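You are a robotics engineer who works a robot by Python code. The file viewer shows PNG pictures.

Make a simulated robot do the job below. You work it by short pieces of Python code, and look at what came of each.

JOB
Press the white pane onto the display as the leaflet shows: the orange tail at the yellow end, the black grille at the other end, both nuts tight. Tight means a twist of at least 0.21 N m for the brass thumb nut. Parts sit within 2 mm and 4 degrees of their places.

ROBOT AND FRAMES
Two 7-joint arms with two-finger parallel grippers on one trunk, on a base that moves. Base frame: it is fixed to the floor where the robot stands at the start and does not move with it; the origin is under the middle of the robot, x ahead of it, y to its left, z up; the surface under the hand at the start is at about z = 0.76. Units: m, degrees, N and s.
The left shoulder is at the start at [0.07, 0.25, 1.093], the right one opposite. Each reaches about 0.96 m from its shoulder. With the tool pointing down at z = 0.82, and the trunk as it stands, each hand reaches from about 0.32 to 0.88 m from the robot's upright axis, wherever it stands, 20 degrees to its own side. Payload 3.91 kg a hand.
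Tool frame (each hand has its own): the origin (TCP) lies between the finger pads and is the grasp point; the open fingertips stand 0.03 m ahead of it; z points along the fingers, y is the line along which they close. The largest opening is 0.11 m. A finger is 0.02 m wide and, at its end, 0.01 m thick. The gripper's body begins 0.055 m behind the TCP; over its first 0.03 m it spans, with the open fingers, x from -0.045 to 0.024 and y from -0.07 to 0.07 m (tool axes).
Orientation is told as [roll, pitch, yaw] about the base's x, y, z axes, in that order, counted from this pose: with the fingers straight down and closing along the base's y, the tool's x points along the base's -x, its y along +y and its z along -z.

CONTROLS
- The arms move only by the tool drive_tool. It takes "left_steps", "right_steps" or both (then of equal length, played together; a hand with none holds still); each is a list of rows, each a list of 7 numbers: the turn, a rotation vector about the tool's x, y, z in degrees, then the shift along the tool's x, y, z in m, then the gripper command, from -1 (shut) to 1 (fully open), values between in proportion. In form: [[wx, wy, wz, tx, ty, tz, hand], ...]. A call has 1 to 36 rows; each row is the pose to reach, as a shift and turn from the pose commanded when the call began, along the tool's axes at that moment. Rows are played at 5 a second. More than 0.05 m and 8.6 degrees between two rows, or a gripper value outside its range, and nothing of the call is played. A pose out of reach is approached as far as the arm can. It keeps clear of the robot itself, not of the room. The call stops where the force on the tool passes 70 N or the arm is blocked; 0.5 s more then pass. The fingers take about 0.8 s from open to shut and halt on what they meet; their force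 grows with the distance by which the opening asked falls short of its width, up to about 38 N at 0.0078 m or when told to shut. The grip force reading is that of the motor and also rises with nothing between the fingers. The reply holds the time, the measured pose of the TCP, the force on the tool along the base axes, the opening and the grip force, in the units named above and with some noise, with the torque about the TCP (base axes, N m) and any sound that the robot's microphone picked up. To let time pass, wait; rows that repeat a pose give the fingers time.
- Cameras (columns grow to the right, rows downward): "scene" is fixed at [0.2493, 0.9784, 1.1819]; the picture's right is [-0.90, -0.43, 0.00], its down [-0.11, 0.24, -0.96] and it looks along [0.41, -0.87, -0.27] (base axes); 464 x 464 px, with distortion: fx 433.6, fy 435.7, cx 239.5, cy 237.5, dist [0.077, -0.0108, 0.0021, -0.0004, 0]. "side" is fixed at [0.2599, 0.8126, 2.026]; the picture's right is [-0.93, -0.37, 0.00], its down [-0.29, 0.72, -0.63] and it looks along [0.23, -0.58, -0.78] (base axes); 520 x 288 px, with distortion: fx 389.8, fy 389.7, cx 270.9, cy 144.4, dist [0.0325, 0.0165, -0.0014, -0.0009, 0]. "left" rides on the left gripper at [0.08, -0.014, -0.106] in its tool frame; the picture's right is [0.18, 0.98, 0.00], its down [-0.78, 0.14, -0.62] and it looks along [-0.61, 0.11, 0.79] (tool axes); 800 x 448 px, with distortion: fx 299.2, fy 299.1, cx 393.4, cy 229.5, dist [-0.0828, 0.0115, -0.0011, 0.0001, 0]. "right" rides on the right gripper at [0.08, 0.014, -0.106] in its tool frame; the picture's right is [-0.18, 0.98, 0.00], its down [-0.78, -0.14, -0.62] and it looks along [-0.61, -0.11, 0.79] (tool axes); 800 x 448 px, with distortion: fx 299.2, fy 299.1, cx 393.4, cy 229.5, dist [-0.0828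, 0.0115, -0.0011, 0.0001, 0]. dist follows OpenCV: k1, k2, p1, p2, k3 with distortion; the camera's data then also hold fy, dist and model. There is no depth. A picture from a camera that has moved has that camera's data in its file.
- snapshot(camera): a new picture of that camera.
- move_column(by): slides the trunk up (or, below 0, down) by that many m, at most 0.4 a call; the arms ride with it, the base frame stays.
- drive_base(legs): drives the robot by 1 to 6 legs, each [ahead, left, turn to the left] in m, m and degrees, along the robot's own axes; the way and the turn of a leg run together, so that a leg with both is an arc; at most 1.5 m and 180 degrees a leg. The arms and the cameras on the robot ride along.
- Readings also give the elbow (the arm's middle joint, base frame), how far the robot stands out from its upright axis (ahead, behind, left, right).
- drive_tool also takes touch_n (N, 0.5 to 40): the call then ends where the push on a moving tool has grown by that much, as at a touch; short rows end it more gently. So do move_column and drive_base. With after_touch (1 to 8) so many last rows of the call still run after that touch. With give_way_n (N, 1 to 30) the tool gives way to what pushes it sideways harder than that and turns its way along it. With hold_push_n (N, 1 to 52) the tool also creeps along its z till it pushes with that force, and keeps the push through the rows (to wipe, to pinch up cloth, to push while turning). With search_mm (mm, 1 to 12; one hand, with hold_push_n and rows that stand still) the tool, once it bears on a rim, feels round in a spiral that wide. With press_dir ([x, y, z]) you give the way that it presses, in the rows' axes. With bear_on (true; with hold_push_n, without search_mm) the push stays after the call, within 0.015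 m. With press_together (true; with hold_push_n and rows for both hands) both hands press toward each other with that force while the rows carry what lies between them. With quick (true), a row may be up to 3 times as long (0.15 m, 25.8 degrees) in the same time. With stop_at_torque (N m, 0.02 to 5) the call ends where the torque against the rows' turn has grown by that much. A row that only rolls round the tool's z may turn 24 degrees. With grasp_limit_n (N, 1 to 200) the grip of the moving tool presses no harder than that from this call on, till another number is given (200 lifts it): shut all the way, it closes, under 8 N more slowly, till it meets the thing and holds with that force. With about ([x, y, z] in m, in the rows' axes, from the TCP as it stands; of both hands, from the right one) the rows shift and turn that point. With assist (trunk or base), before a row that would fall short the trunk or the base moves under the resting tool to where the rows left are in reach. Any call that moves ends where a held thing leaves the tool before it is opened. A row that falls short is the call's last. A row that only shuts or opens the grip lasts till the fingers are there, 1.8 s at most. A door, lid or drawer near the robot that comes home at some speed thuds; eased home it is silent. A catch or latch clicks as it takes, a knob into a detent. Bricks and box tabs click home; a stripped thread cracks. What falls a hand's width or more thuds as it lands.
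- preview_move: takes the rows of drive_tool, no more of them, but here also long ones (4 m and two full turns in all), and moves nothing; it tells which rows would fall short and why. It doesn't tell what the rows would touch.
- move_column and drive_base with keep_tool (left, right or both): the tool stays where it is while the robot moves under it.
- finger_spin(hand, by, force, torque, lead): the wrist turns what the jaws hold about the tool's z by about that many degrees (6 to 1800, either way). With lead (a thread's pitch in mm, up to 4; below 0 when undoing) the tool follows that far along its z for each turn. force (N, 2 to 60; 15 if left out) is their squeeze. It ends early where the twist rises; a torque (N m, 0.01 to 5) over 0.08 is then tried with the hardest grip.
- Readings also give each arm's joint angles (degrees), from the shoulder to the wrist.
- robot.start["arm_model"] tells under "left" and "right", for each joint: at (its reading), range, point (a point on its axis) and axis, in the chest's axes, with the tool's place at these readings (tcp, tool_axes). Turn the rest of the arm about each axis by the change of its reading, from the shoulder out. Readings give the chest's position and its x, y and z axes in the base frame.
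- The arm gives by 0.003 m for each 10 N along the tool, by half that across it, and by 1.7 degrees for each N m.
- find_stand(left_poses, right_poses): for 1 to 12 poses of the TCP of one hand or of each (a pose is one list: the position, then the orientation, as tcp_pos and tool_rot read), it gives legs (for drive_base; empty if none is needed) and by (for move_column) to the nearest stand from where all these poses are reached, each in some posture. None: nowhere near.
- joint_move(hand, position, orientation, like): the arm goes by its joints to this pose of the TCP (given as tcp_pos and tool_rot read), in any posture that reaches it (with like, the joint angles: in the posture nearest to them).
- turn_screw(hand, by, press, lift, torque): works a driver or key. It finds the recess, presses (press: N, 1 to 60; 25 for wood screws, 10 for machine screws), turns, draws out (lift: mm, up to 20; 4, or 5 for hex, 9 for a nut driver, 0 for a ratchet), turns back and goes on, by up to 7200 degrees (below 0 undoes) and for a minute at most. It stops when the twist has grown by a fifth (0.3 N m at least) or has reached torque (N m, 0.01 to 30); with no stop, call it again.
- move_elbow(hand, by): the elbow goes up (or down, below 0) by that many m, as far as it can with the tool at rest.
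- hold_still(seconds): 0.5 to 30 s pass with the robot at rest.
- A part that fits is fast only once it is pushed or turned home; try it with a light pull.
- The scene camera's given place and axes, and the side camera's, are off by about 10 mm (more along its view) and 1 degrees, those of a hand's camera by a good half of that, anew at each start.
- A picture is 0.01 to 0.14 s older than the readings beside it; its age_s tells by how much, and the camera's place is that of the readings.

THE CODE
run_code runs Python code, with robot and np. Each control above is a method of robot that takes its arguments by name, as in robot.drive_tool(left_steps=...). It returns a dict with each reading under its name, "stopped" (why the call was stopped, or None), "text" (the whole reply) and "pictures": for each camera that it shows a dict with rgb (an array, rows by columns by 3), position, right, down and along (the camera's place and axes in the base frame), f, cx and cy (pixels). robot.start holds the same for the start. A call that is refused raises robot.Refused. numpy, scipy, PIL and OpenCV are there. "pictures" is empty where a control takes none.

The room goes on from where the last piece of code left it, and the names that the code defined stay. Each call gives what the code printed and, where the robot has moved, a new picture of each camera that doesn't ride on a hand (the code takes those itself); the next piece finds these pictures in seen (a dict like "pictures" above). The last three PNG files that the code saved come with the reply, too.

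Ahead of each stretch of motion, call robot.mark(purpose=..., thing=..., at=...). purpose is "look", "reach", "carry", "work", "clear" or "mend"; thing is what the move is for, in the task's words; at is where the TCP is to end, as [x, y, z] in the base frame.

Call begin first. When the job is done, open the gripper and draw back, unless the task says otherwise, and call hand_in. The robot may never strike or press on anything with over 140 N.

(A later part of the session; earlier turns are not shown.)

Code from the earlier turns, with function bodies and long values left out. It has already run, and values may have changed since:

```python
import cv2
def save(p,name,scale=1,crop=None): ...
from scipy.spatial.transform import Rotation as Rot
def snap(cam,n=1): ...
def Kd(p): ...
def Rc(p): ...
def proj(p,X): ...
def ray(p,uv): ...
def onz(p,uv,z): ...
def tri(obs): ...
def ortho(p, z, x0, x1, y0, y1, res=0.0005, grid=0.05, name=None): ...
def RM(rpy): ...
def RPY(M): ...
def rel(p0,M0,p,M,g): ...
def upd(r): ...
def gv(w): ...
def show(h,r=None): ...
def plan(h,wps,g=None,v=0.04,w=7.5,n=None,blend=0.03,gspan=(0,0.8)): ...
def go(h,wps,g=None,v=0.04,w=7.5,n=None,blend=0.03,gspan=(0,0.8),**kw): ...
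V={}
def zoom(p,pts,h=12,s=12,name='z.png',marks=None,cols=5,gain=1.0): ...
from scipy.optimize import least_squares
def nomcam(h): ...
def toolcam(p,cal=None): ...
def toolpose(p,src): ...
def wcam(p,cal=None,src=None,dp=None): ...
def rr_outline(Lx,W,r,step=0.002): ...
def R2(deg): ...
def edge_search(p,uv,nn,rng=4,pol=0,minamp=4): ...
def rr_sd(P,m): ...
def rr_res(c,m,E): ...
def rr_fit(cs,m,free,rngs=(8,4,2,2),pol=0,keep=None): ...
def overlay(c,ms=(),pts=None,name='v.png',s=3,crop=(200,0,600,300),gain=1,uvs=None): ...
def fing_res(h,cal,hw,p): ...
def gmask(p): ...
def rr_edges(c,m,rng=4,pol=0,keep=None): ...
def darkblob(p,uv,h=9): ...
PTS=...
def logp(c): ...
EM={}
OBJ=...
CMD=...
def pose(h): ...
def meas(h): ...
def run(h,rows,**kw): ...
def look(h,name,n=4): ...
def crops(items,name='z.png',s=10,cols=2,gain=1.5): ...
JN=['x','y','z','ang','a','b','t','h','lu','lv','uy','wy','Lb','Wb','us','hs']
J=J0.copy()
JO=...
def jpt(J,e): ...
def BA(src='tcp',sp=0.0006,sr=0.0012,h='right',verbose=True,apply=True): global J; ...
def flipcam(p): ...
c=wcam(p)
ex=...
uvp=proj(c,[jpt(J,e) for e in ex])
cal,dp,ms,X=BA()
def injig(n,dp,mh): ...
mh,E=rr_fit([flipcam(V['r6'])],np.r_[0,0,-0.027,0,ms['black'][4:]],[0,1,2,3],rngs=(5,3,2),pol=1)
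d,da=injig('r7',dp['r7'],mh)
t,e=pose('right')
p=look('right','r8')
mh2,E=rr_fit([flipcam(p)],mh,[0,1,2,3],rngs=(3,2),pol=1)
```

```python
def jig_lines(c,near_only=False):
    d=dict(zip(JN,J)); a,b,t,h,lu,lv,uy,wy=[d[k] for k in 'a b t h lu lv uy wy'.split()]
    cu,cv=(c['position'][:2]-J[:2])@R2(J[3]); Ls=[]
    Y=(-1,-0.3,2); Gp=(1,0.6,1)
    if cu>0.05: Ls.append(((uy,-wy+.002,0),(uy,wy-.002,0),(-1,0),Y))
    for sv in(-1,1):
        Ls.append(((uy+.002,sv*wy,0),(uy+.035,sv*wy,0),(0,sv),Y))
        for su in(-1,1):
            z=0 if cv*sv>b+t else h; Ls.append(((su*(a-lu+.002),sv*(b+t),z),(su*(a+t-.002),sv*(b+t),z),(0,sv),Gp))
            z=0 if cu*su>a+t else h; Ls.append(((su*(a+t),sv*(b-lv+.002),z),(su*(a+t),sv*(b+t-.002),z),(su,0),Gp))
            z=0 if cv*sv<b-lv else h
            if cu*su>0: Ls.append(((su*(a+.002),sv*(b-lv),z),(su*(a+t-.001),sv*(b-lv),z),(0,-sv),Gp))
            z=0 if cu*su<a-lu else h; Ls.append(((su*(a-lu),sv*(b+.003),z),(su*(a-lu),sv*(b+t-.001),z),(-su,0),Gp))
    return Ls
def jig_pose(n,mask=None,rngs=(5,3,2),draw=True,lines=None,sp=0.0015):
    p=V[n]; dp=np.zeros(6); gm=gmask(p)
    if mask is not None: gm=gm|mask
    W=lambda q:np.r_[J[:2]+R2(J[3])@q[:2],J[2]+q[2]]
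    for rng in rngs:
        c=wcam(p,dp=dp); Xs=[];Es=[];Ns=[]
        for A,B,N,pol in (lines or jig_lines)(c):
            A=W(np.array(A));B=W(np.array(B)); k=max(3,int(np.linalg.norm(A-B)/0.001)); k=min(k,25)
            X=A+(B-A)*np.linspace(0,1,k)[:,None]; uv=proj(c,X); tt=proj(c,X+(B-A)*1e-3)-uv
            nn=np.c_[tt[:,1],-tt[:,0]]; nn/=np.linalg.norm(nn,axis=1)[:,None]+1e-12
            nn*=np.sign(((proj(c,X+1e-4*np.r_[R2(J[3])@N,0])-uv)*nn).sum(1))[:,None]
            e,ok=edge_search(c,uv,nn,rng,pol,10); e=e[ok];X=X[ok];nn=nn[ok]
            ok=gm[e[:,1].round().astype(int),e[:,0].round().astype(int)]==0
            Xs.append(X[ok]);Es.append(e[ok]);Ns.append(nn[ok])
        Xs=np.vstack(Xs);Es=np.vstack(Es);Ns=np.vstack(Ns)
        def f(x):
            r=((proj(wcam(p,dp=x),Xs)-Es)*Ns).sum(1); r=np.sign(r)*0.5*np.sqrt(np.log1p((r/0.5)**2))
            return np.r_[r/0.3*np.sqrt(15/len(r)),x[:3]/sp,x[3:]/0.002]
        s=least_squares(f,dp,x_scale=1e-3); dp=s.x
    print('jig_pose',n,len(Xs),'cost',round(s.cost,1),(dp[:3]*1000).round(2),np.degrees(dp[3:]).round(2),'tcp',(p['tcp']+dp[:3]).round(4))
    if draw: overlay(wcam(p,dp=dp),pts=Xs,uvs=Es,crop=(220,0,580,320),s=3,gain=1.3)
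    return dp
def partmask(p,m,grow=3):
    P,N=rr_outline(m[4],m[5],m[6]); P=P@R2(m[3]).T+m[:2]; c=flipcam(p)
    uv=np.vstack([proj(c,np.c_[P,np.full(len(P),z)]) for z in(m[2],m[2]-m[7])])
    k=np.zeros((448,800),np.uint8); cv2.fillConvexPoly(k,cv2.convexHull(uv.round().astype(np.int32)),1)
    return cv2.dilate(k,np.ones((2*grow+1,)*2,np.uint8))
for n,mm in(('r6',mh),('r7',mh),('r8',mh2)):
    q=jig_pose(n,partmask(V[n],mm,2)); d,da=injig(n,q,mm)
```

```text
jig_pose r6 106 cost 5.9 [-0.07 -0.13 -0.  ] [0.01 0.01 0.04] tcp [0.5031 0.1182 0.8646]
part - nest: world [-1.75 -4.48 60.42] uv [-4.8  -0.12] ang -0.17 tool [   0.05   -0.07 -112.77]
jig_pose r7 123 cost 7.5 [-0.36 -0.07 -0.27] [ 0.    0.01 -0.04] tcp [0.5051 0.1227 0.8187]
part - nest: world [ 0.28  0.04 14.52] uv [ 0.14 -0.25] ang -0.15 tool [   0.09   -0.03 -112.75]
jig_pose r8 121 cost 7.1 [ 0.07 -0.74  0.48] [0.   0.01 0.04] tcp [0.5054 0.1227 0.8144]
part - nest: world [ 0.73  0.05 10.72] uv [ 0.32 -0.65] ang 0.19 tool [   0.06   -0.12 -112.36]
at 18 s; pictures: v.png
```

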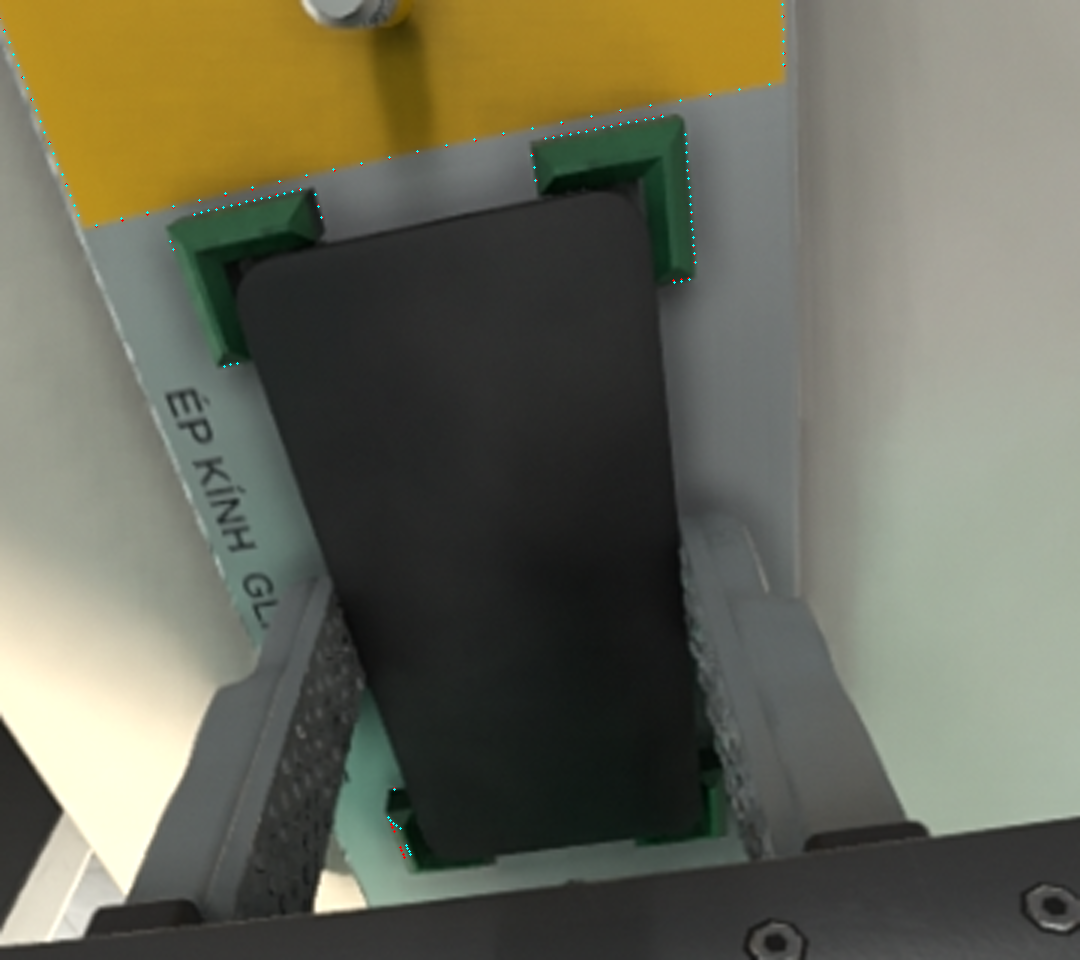

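```python
t,e=pose('right')
r=go('right',[[t[0]-d[0],t[1]-d[1],t[2]-0.0005,0,0,e[2]-0.15],[t[0]-d[0],t[1]-d[1],t[2]-0.007,0,0,e[2]-0.15]],v=0.002,blend=0.0005,touch_n=4)
p=look('right','r9')
mh2,E=rr_fit([flipcam(p)],mh2,[0,1,2,3],rngs=(3,2),pol=1)
q=jig_pose('r9',partmask(p,mh2,2)); d,da=injig('r9',q,mh2)
```

```text
t 20.2 stopped: stopped in row 6 (right hand): the force on the tool changed by as much as was asked; the commanded pose now lies on the row's line, as far along as the tool got | right [0.5049, 0.1232, 0.8094] [0.0, -0.1, -112.5] F [1.0, 0.1, 0.5] T [-0.02, -0.01, 0.0] open 0.0576 gf 11.7 J [61.3, 1.5, -84.0, 84.1, -119.3, 91.6, 13.1] []
CMD reset [0.5053 0.1232 0.8096]
{"right joints allow a turn about the tool's z of": [180.0, -190.0], 'stopped in row 6 (right hand)': "the force on the tool changed by as much as was asked; the commanded pose now lies on the row's line, as far along as the tool got"}
r9 cam [0.5056 0.1232 0.8097] [   0.11   -0.11 -112.45] cmd [0.5053 0.1232 0.8096] [   0.      0.   -112.58] avg [0.5053 0.1232 0.8096]
fit [ 0.0001  0.0001 -0.0259 -0.1502  0.1217  0.0578  0.0073  0.0019] n 108 med 0.16
jig_pose r9 121 cost 9.9 [-0.76 -0.44  0.66] [-0.01  0.02  0.02] tcp [0.5045 0.1228 0.8102]
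part - nest: world [-0.18  0.23  6.76] uv [0.14 0.26] ang 0.07 tool [   0.02   -0.08 -112.49]
at 20 s; pictures: scene, side, v.png
```

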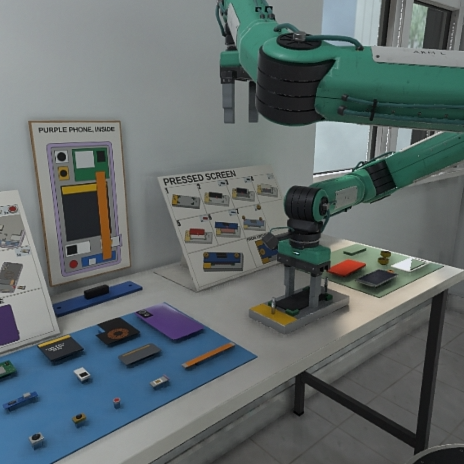

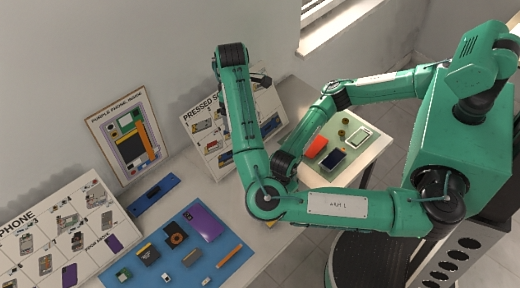

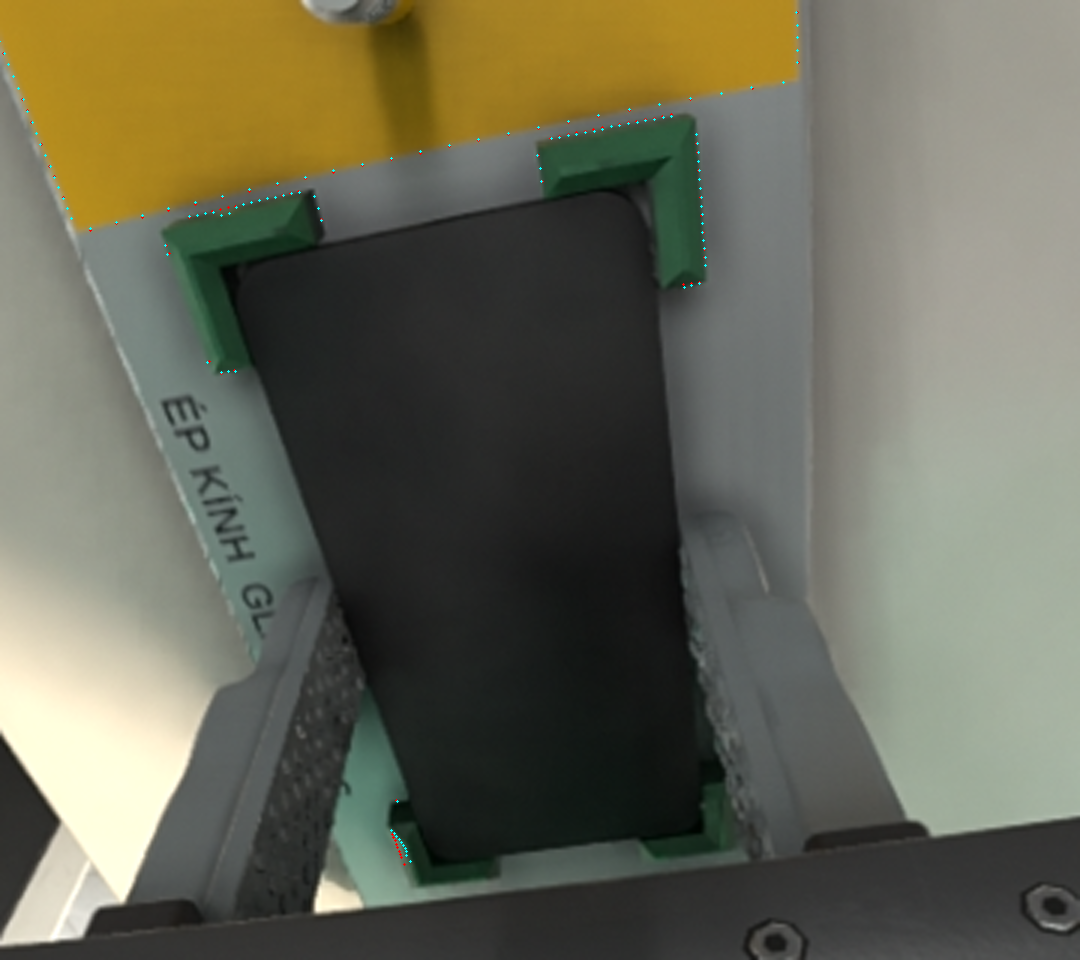

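```python
t,e=pose('right')
rows=plan('right',[[t[0]+0.0002,t[1]-0.0001,t[2]-0.0025,0,0,e[2]]],n=3)
r=run('right',rows)
p=look('right','r10'); mh2,E=rr_fit([flipcam(p)],mh2,[0,1,2,3],rngs=(3,2),pol=1); q=jig_pose('r10',partmask(p,mh2,2),draw=False); d,da=injig('r10',q,mh2)
if d[2]<0.0058:
    robot.mark(purpose='clear',thing='black pad',at=[0.505,0.123,0.87])
    r=run('right',[[0,0,0,0,0,0,gv(0.070)]])
    p=look('right','r11'); mh3,E=rr_fit([flipcam(p)],mh2,[0,1,2,3],rngs=(4,3,2),pol=1); q=jig_pose('r11',partmask(p,mh3,2)); d,da=injig('r11',q,mh3)
# display estimate
print(onz(wcam(V['r2']),[(28,57),(97,29),(60,62),(84,52),(82,87),(102,79)],0.774).round(4))
print(onz(wcam(V['r5']),[(339,268)],0.774).round(4))
p0,e0=pose('right');M0=RM(e0)
rows=[rel(p0,M0,p_,RM([0,0,y]),0.5) for p_,y in [([0.505,0.123,0.87],-112),([0.45,0,0.87],-22),([0.385,-0.135,0.85],70),([0.385,-0.135,0.80],70)]]
print(robot.preview_move(right_steps=rows))
```

```text
t 21.1 stopped: None | right [0.5049, 0.123, 0.8094] [0.0, 0.0, -112.5] F [3.4, 0.5, 4.7] T [0.04, 0.09, 0.05] open 0.0576 gf 11.7 J [61.3, 1.6, -84.0, 84.2, -119.3, 91.5, 13.1] []
{"right joints allow a turn about the tool's z of": [180.0, -190.0]}
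r10 cam [0.5056 0.123  0.8096] [   0.08   -0.05 -112.48] cmd [0.5055 0.1231 0.8071] [   0.      0.   -112.58] avg [0.5053 0.123  0.8087]
fit [ 0.0002  0.0001 -0.0259 -0.1753  0.1217  0.0578  0.0073  0.0019] n 106 med 0.21
jig_pose r10 122 cost 8.6 [-0.89 -0.48  1.5 ] [0.   0.02 0.03] tcp [0.5044 0.1226 0.8102]
part - nest: world [-0.24  0.06  6.75] uv [-0.04  0.25] ang 0.05 tool [   0.01   -0.02 -112.49]
[[ 0.337  -0.1653  0.774 ]
 [ 0.3852 -0.1838  0.774 ]
 [ 0.3505 -0.1782  0.774 ]
 [ 0.3678 -0.1847  0.774 ]
 [ 0.3477 -0.1929  0.774 ]
 [ 0.3627 -0.1984  0.774 ]]
[[ 0.3742 -0.0674  0.774 ]]
{'stopped': None, 'text': 'right hand would fall short: row 3 (row 3: joint 6, 7 at its end (1 is at the shoulder); short by 0.004 m and 7.0 degrees; another posture of the arm reaches the last pose; with assist the robot looks for a place from which the rows are in reach)', 'right hand would fall short': 'row 3 (row 3: joint 6, 7 at its end (1 is at the shoulder); short by 0.004 m and 7.0 degrees; another posture of the arm reaches the last pose; with assist the robot looks for a place from which the rows are in reach)', 'pictures': {}}
at 21 s; pictures: scene, side
```

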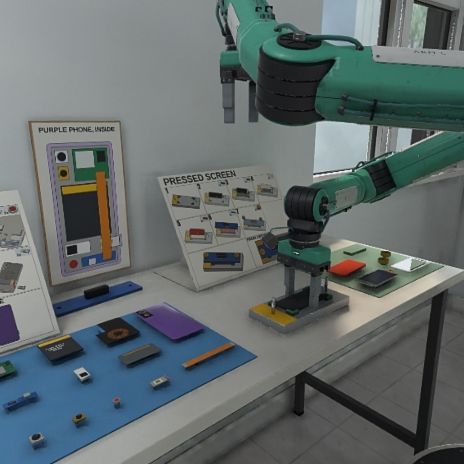

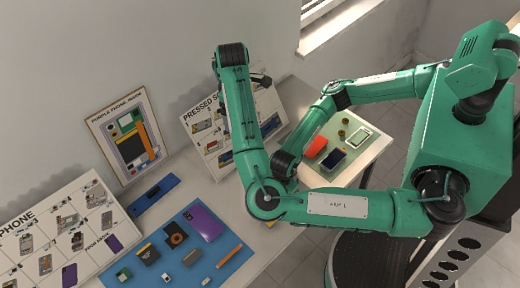

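```python
crops([(V['r4'],(305,180,355,235)),(V['r4'],(430,160,480,215)),(V['r3'],(295,180,345,235)),(V['r10'],(305,180,355,235)),(V['r10'],(430,160,480,215)),(V['r3'],(445,160,495,215))],cols=3,s=11,gain=1.7)
c=toolcam(V['r4'])
for o in(0.0576,0.072):
  for z in(0.0266,0.03,0.0325): print(o,z,proj(c,[[0.0096,-o/2,z],[-0.0096,-o/2,z],[0.0096,o/2,z],[-0.0096,o/2,z]]).round(1).tolist())
S2=snap('scene',8); save(S2,'s.png',10,(240,260,360,340))
```

```text
0.0576 0.0266 [[331.1, 194.5], [341.9, 224.4], [445.7, 175.7], [448.6, 208.3]]
0.0576 0.03 [[332.2, 191.0], [342.8, 220.7], [444.7, 172.5], [447.7, 204.7]]
0.0576 0.0325 [[333.0, 188.6], [343.4, 218.1], [444.0, 170.2], [447.0, 202.2]]
0.072 0.0266 [[317.6, 196.8], [329.3, 226.4], [460.6, 173.4], [462.5, 206.2]]
0.072 0.03 [[318.9, 193.3], [330.3, 222.7], [459.3, 170.1], [461.3, 202.7]]
0.072 0.0325 [[319.9, 190.8], [331.1, 220.0], [458.5, 167.9], [460.5, 200.1]]
at 21 s; pictures: z.png, s.png
```

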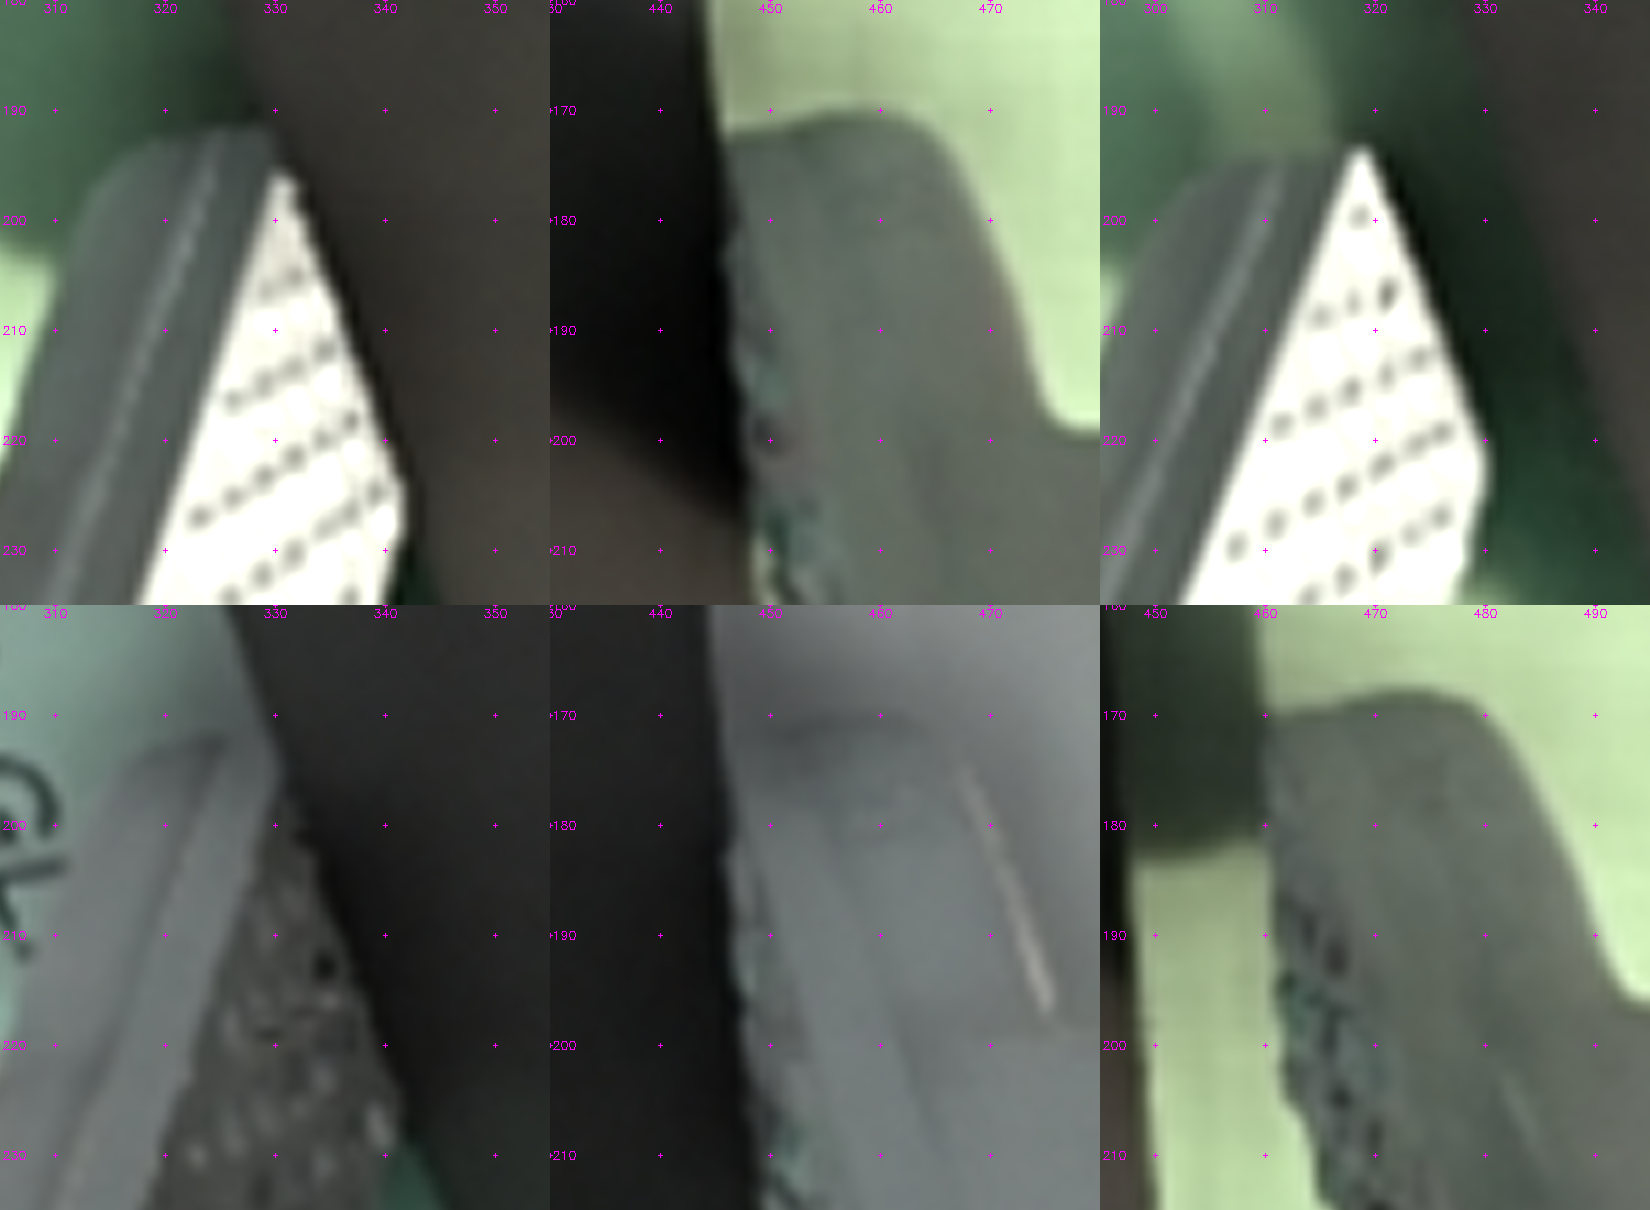

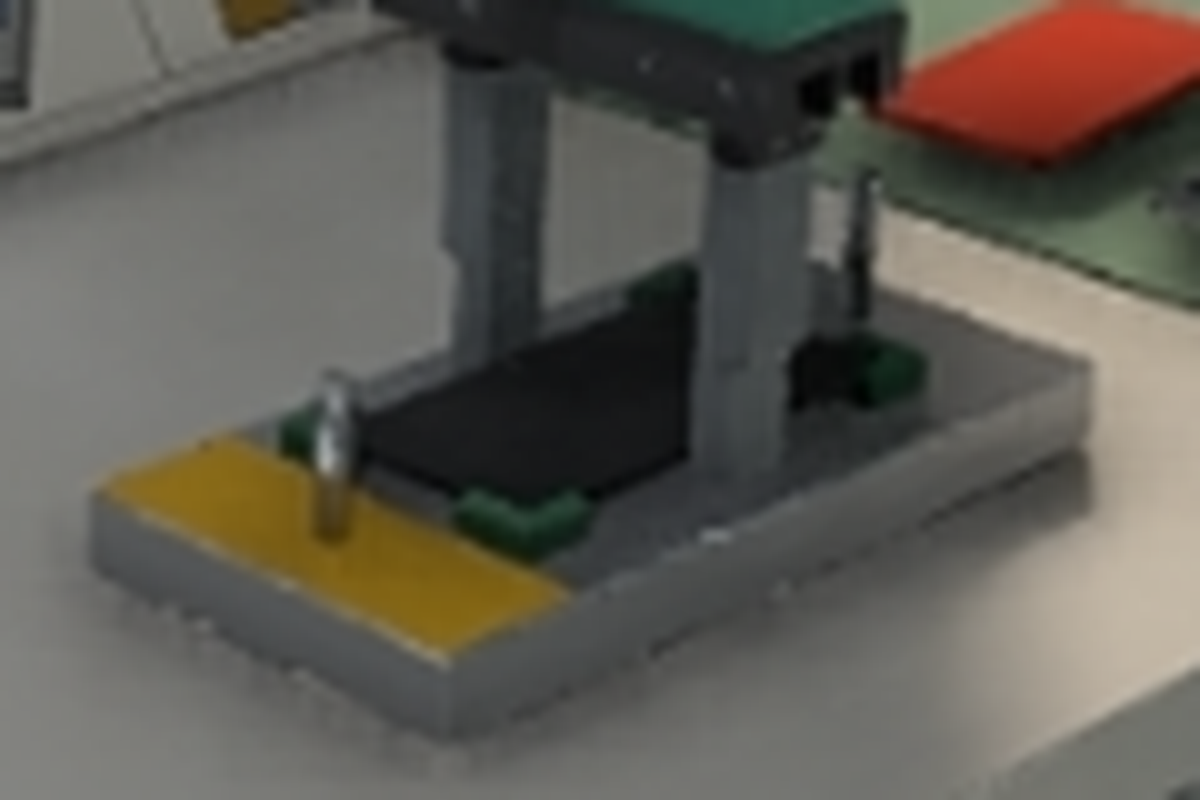

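```python
robot.mark(purpose='clear',thing='black pad',at=[0.505,0.123,0.87])
t,e=pose('right')
rows=plan('right',[[t[0],t[1],t[2]+0.003,0,0,e[2]]],n=1); rows.append(rows[-1][:6]+[gv(0.070)])
r=run('right',rows)
p=look('right','r11'); mh3,E=rr_fit([flipcam(p)],mh2,[0,1,2,3],rngs=(5,3,2),pol=1); q=jig_pose('r11',partmask(p,mh3,2)); d,da=injig('r11',q,mh3)
```

```text
t 21.8 stopped: None | right [0.5056, 0.1216, 0.8101] [0.0, -0.1, -112.5] F [0.2, -0.3, 0.2] T [-0.01, -0.03, -0.01] open 0.0705 gf 0.1 J [61.3, 1.6, -84.0, 84.1, -119.2, 91.6, 13.1] []
{"right joints allow a turn about the tool's z of": [180.0, -190.0]}
r11 cam [0.5058 0.122  0.8107] [  -0.05   -0.   -112.52] cmd [0.5055 0.1231 0.8101] [   0.      0.   -112.58] avg [0.5056 0.1222 0.8103]
fit [ 0.0007  0.0008 -0.0296 -0.2092  0.1217  0.0578  0.0073  0.0019] n 144 med 0.09
jig_pose r11 124 cost 6.4 [-0.74 -0.47 -0.24] [0.04 0.01 0.08] tcp [0.5049 0.1218 0.8101]
part - nest: world [-0.26  0.04  2.88] uv [-0.06  0.25] ang 0.05 tool [  -0.04   -0.   -112.46]
at 22 s; pictures: scene, side, v.png
```

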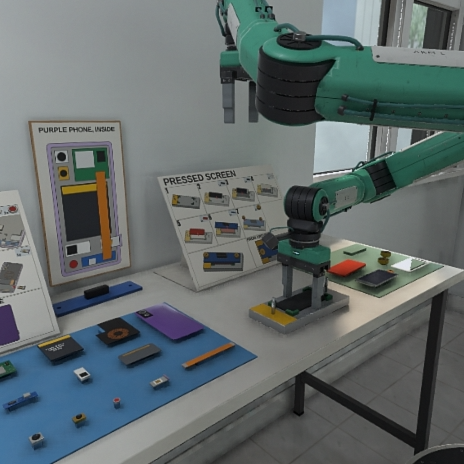

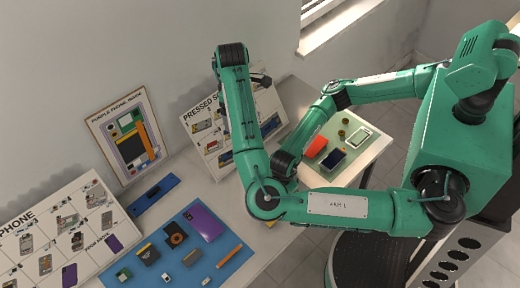

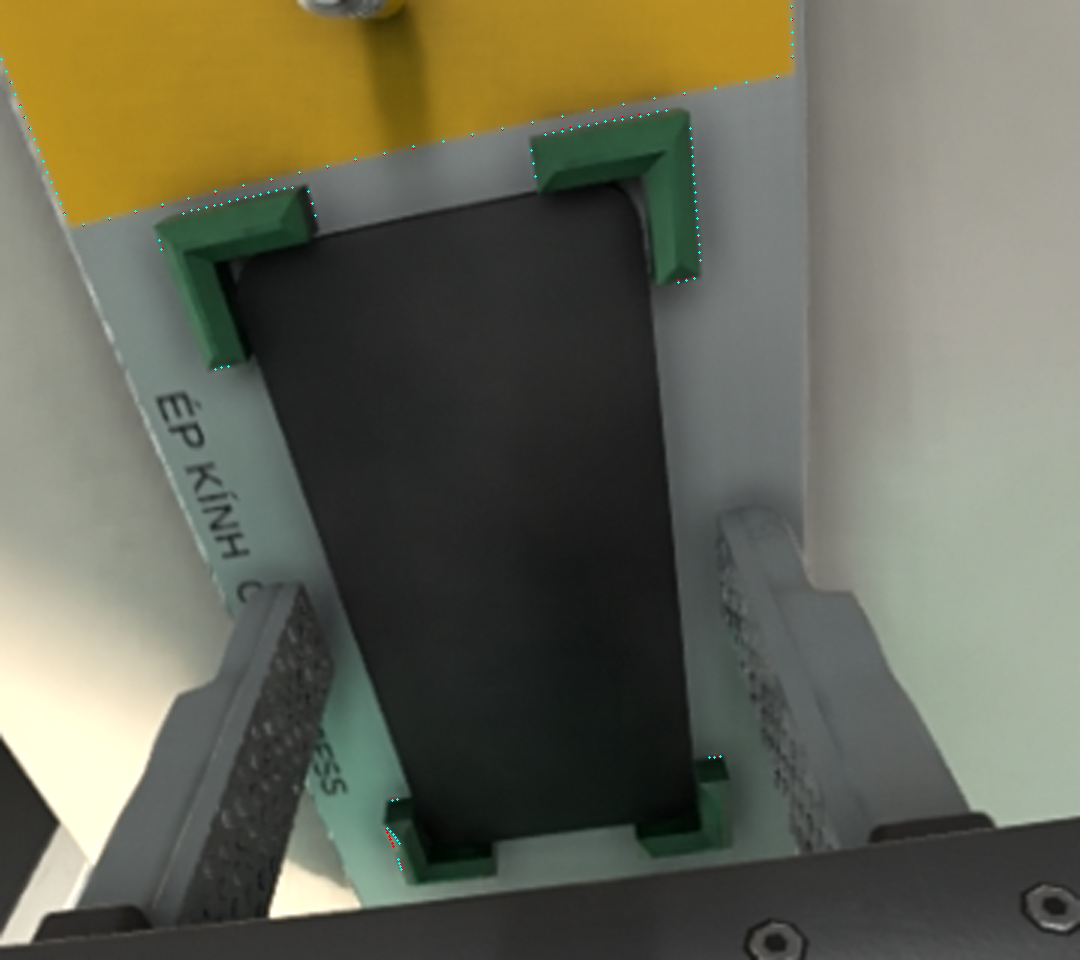

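```python
robot.mark(purpose='reach',thing='display',at=[0.380,-0.126,0.801])
t,e=pose('right')
r=go('right',[[t[0],t[1],0.872,0,0,e[2]],[0.44,0.0,0.872,0,0,-111.5],[0.380,-0.126,0.836,0,0,-110.8]],g=gv(0.076),blend=0.03)
p=look('right','r12'); c=wcam(p)
md,E=rr_fit([c],[0.380,-0.126,0.774,69.2,0.1217,0.0578,0.0073,0.003],[0,1,2,3],rngs=(5,3,2))
overlay(c,[md],uvs=E[0][0],crop=(220,0,700,320),s=3,gain=1.2)
```

```text
t 24.5 stopped: None | right [0.3758, -0.1294, 0.8402] [0.0, 0.1, -110.7] F [0.8, 0.0, 0.6] T [-0.02, 0.02, 0.01] open 0.0763 gf 0.0 J [55.6, 40.8, -83.2, 129.9, -120.4, 93.8, 17.2] []
{"right joints allow a turn about the tool's z of": [170.0, -200.0]}
r12 cam [ 0.378  -0.1285  0.8384] [   0.04    0.07 -110.79] cmd [ 0.38  -0.126  0.836] [   0.     0.  -110.8] avg [ 0.3779 -0.128   0.8382]
fit [ 0.3796 -0.1246  0.7623 68.5734  0.1217  0.0578  0.0073  0.003 ] n 124 med 0.22
at 24 s; pictures: scene, side, v.png
```

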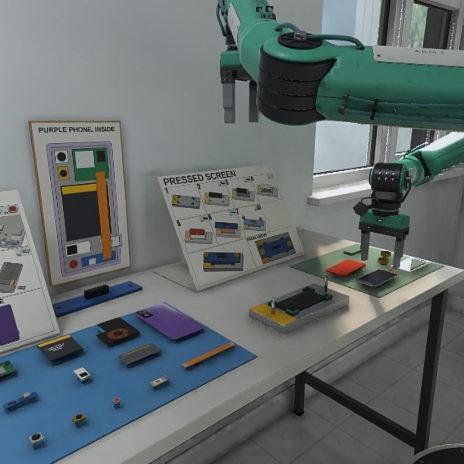

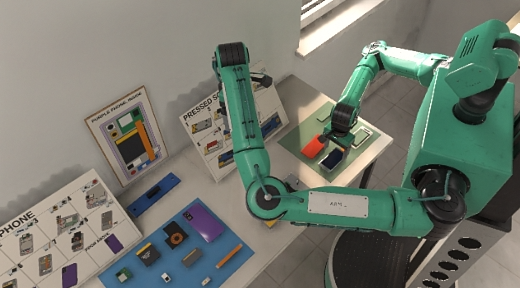

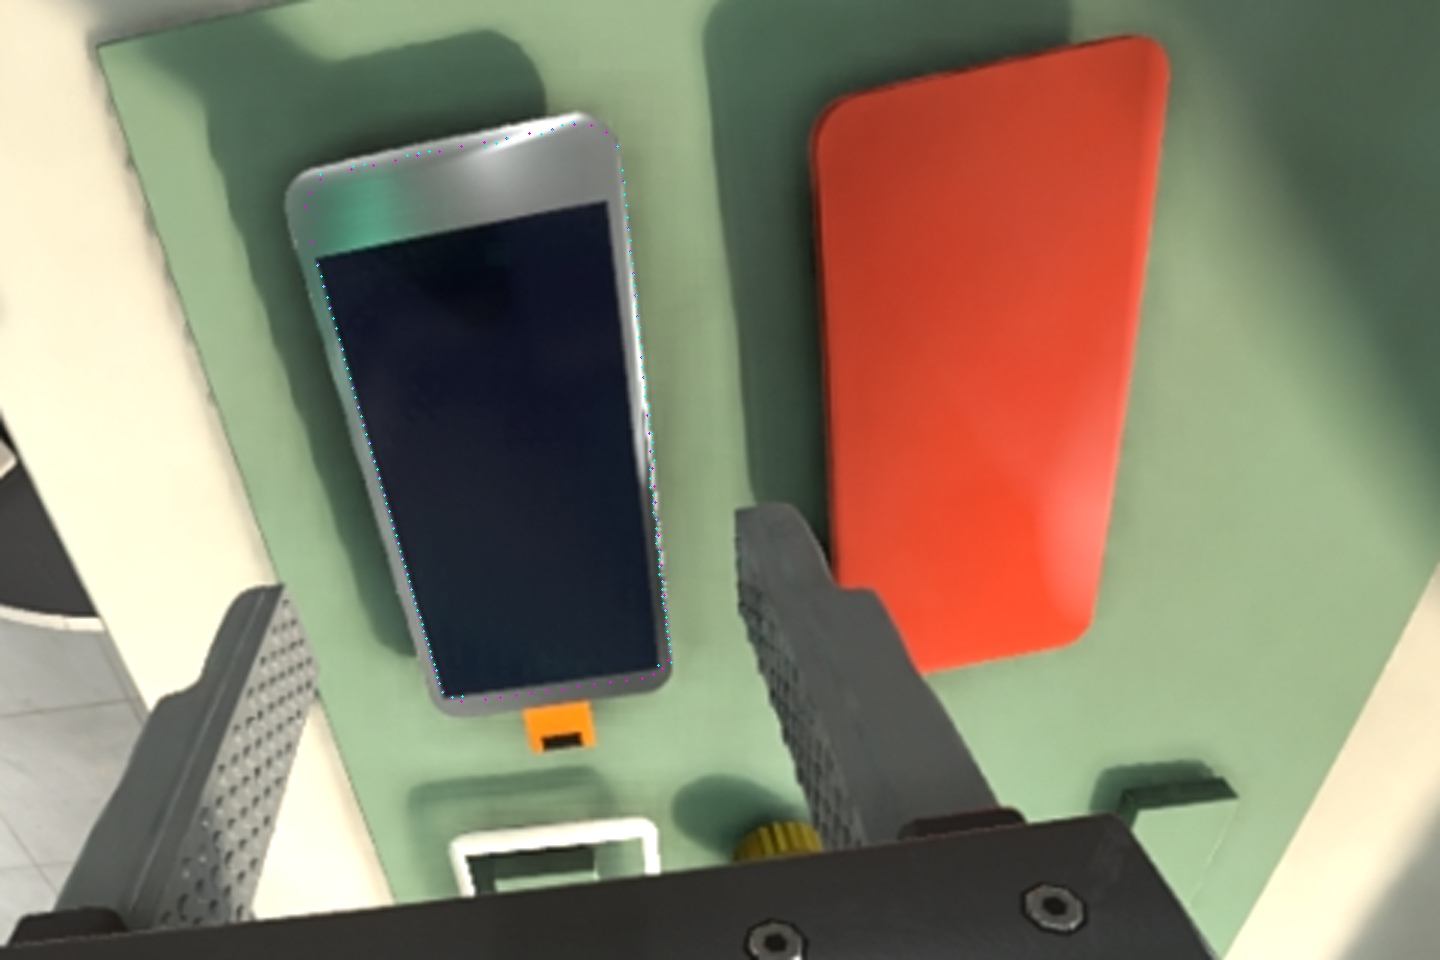

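```python
GP=(-0.5,1,-0.5)
md,E=rr_fit([c],[0.3795,-0.126,0.774,69.2,0.1217,0.0578,0.0073,0.003],[0,1,2,3],rngs=(4,3,2),pol=GP); ED={'r12':E[0]}
msn,E=rr_fit([c],[0.379,-0.127,0.774,69.2,0.098,0.052,0.0001,0.0],[0,1,3,4,5],rngs=(9,5,2),pol=(1,1,1)); ES={'r12':E[0]}
c2=wcam(V['r2'])
_,E=rr_fit([c2],msn,[0,1,3],rngs=(6,3,2),pol=(1,1,1)); ES['r2']=E[0]
ER={}
mr=[0.465,-0.158,0.774,73,0.1217,0.0578,0.0073,0.003]
for n in('r0','r12','r2'):
    m_,E=rr_fit([wcam(V[n])],mr,[0,1,3] if n!='r2' else [0,1],rngs=(8,5,3,2),pol=(-1,1,0)); ER[n]=E[0]
    if n!='r2': mr=m_
m,E=rr_fit([c],OBJ['mat']['m'],[0,1,3],rngs=(5,3,3),pol=(1,-1,0),keep=lambda P,N:np.abs(N).max(1)>0.99); EM['r12']=E[0]
overlay(c,uvs=np.vstack([ED['r12'][0],ES['r12'][0],ER['r12'][0],EM['r12'][0]]),crop=(220,0,700,320),s=3,gain=1.2)
OBJ['disp']=dict(m=md,free=[0,1,2,3],E=ED); OBJ['screen']=dict(m=msn,free=[0,1,2,3,4,5],E=ES); OBJ['red']=dict(m=mr,free=[0,1,2,3,4,5,6],E=ER)
OBJ['black']['m'][7]=0.003
cal,dp,ms,X=BA(sp=0.0008)
```

```text
fit [ 0.38   -0.1222  0.7716 68.6747  0.1217  0.0578  0.0073  0.003 ] n 48 med 0.08
fit [ 0.3802 -0.125   0.774  68.998   0.0995  0.0534  0.0001  0.    ] n 157 med 0.12
fit [ 0.3793 -0.1259  0.774  68.1131  0.0995  0.0534  0.0001  0.    ] n 15 med 0.25
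fit [ 0.4656 -0.1578  0.774  72.4908  0.1217  0.0578  0.0073  0.003 ] n 164 med 0.22
fit [ 0.4658 -0.1587  0.774  72.3073  0.1217  0.0578  0.0073  0.003 ] n 128 med 0.1
fit [ 0.4644 -0.1599  0.774  72.3073  0.1217  0.0578  0.0073  0.003 ] n 20 med 0.04
fit [ 0.4281 -0.2214  0.7606 67.1041  0.3332  0.283   0.0001  0.    ] n 162 med 0.06
== tcp cost 48.82 cal [0.0005 0.0027 0.0032 0.0018 0.0029 0.0058] sd [0.0002 0.0002 0.0002 0.001  0.0011 0.0013] 0.0095
  r0 [-0.59 -0.79 -0.37] [-0.02  0.02 -0.01] [ 0.4661 -0.3421  1.0615]
  r1 [1.   0.34 0.55] [ 0.01 -0.01 -0.  ] [ 0.4711 -0.3337  0.9314]
  r12 [-0.86 -0.24  0.36] [0.01 0.02 0.01] [ 0.3771 -0.1282  0.8386]
  r2 [ 0.46  0.66 -0.26] [0.02 0.   0.03] [ 0.4724 -0.3343  0.8445]
  r3 [-0.28  0.31  0.07] [-0.01 -0.01 -0.01] [ 0.4705 -0.3343  0.7991]
  r5 [ 0.37 -0.14 -0.09] [-0. -0.  0.] [0.4903 0.0122 0.8824]
  r6 [ 0.08 -0.09  0.03] [-0.01 -0.    0.03] [0.5032 0.1182 0.8646]
  r7 [-0.19 -0.03 -0.31] [-0.03  0.01 -0.06] [0.5052 0.1227 0.8186]
  mat [ 0.4236 -0.2309  0.7597 67.1515  0.334   0.2845  0.0001  0.    ] [0.0004 0.0004 0.0008]
  black [ 0.4706 -0.335   0.7717 67.6588  0.122   0.058   0.0072  0.0027] [0.0004 0.0005 0.0008]
  pane [ 0.3102 -0.2719  0.7702 66.89    0.1219  0.0579  0.0073  0.001 ] [0.0006 0.0005 0.0008]
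  disp [ 0.3791 -0.1224  0.7719 68.6706  0.1217  0.0578  0.0073  0.003 ] [0.0004 0.0007 0.0006]
  screen [ 0.3794 -0.1253  0.7743 68.8083  0.0996  0.0538  0.0001  0.    ] [0.0004 0.0005 0.0007]
  red [ 0.465  -0.1591  0.774  72.3321  0.122   0.0578  0.0073  0.003 ] [0.0003 0.0004 0.0007]
  nut1 [ 0.386  -0.3378  0.7758]
  nut2 [ 0.3831 -0.2673  0.7751]
  matFR [ 0.49   -0.4397  0.7595]
  matNR [ 0.2279 -0.3291  0.7602]
  tabNR [ 0.1767 -0.3282  0.7573]
  matFL [ 0.6196 -0.1321  0.7594]
{'x': 0.5047, 'y': 0.1226, 'z': 0.7773, 'ang': 67.2683, 'a': 0.0612, 'b': 0.0293, 't': 0.0061, 'h': 0.0067, 'lu': 0.014, 'lv': 0.0139, 'uy': 0.0687, 'wy': 0.05, 'Lb': 0.1085, 'Wb': 0.0506, 'us': 0.0887, 'hs': 0.0368} [0.0004 0.0005 0.0006 0.0899]
at 24 s; pictures: v.png
```

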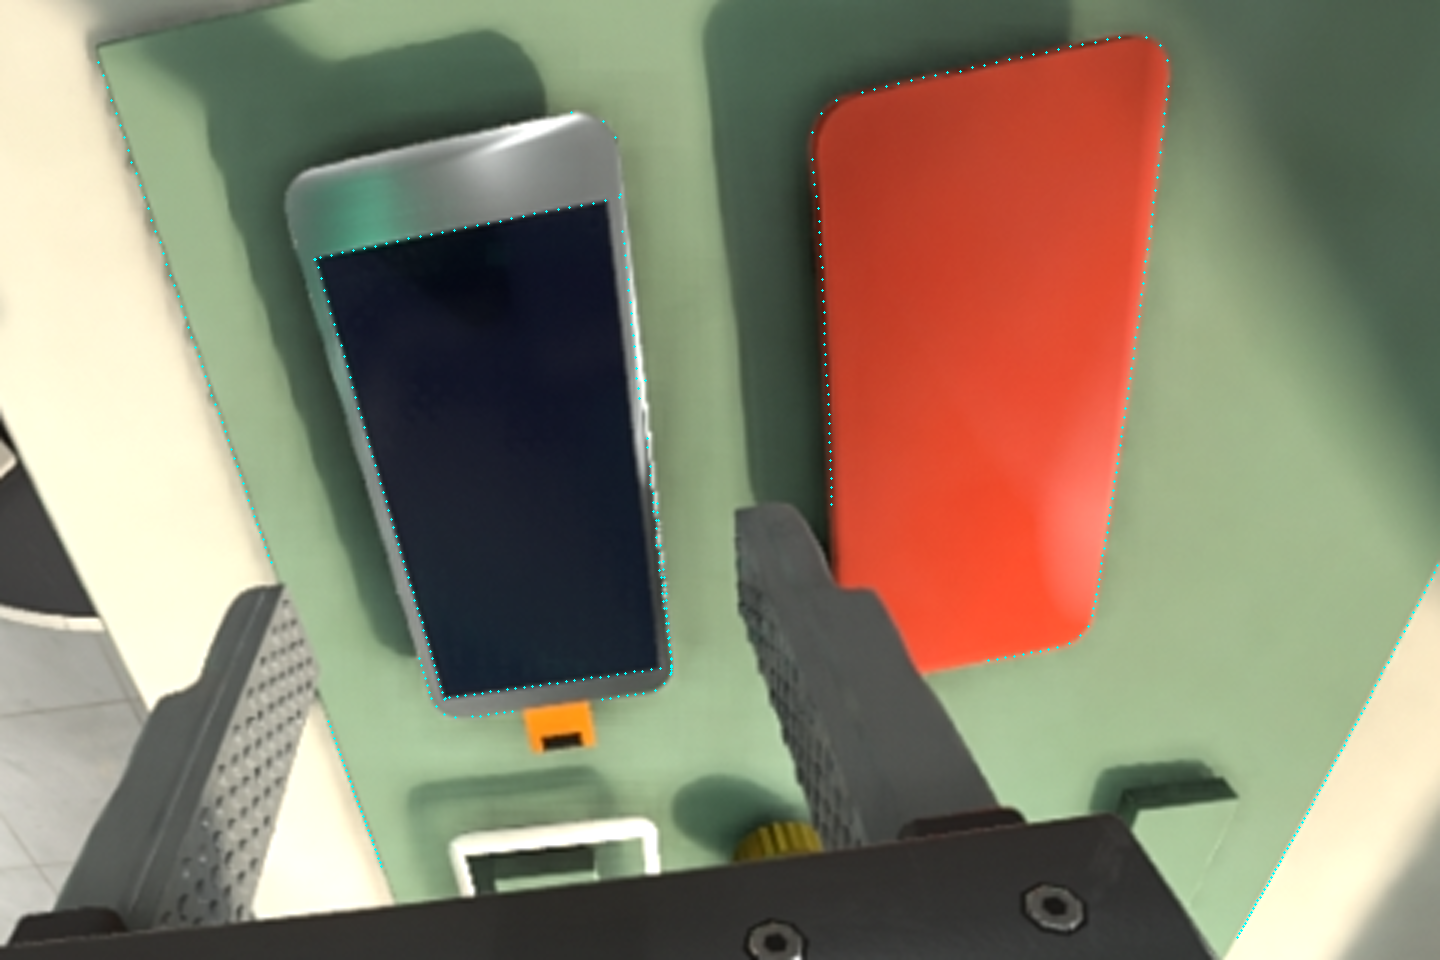

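```python
c=wcam(V['r12'],dp=dp['r12'])
md=ms['disp'].copy(); md[4:6]=0.122,0.058
md,E=rr_fit([c],md,[0,1,2,3],rngs=(2,1.5,1.5),pol=0)
overlay(c,[md],uvs=E[0][0],crop=(290,20,480,260),s=5,gain=1.2,name='v0.png')
act=V['r12']['tcp']+dp['r12'][:3]; t,e=pose('right'); print(act,t)
tgt=np.r_[md[:2],md[2]+0.0278]; dl=tgt-act; print(dl)
assert abs(md[2]-0.772)<0.0015
CMD['right']=(act.copy(),e)
r=go('right',[[tgt[0],tgt[1],tgt[2]+0.012,0,0,md[3]-180],[*tgt,0,0,md[3]-180]],g=gv(0.070),v=0.02,blend=0.01)
p=look('right','r13')
mh,E=rr_fit([flipcam(p)],np.r_[0,0,-0.0278,0,md[4:]],[0,1,2,3],rngs=(3,2,1.5),pol=0)
overlay(flipcam(p),[mh],uvs=E[0][0],crop=(260,30,520,310),s=4,gain=1.2)
```

```text
fit [ 0.3787 -0.1226  0.7714 68.6056  0.122   0.058   0.0073  0.003 ] n 164 med 0.19
[ 0.37708563 -0.12822015  0.8385575 ] [ 0.38  -0.126  0.836]
[ 0.00163335  0.00560988 -0.03940586]
t 25.8 stopped: None | right [0.3785, -0.1219, 0.7979] [0.0, -0.2, -111.3] F [-0.5, 0.7, 1.3] T [0.02, 0.02, 0.03] open 0.0692 gf 0.1 J [52.6, 39.3, -85.7, 125.7, -125.0, 90.8, 16.3] []
{"right joints allow a turn about the tool's z of": [180.0, -210.0]}
r13 cam [ 0.3803 -0.1222  0.7989] [   0.1    -0.3  -111.26] cmd [ 0.3787 -0.1226  0.7992] [   0.      0.   -111.39] avg [ 0.3792 -0.1222  0.7987]
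fit [-0.0002  0.0005 -0.0261 -0.0206  0.122   0.058   0.0073  0.003 ] n 138 med 0.16
at 26 s; pictures: scene, side, v0.png, v.png
```

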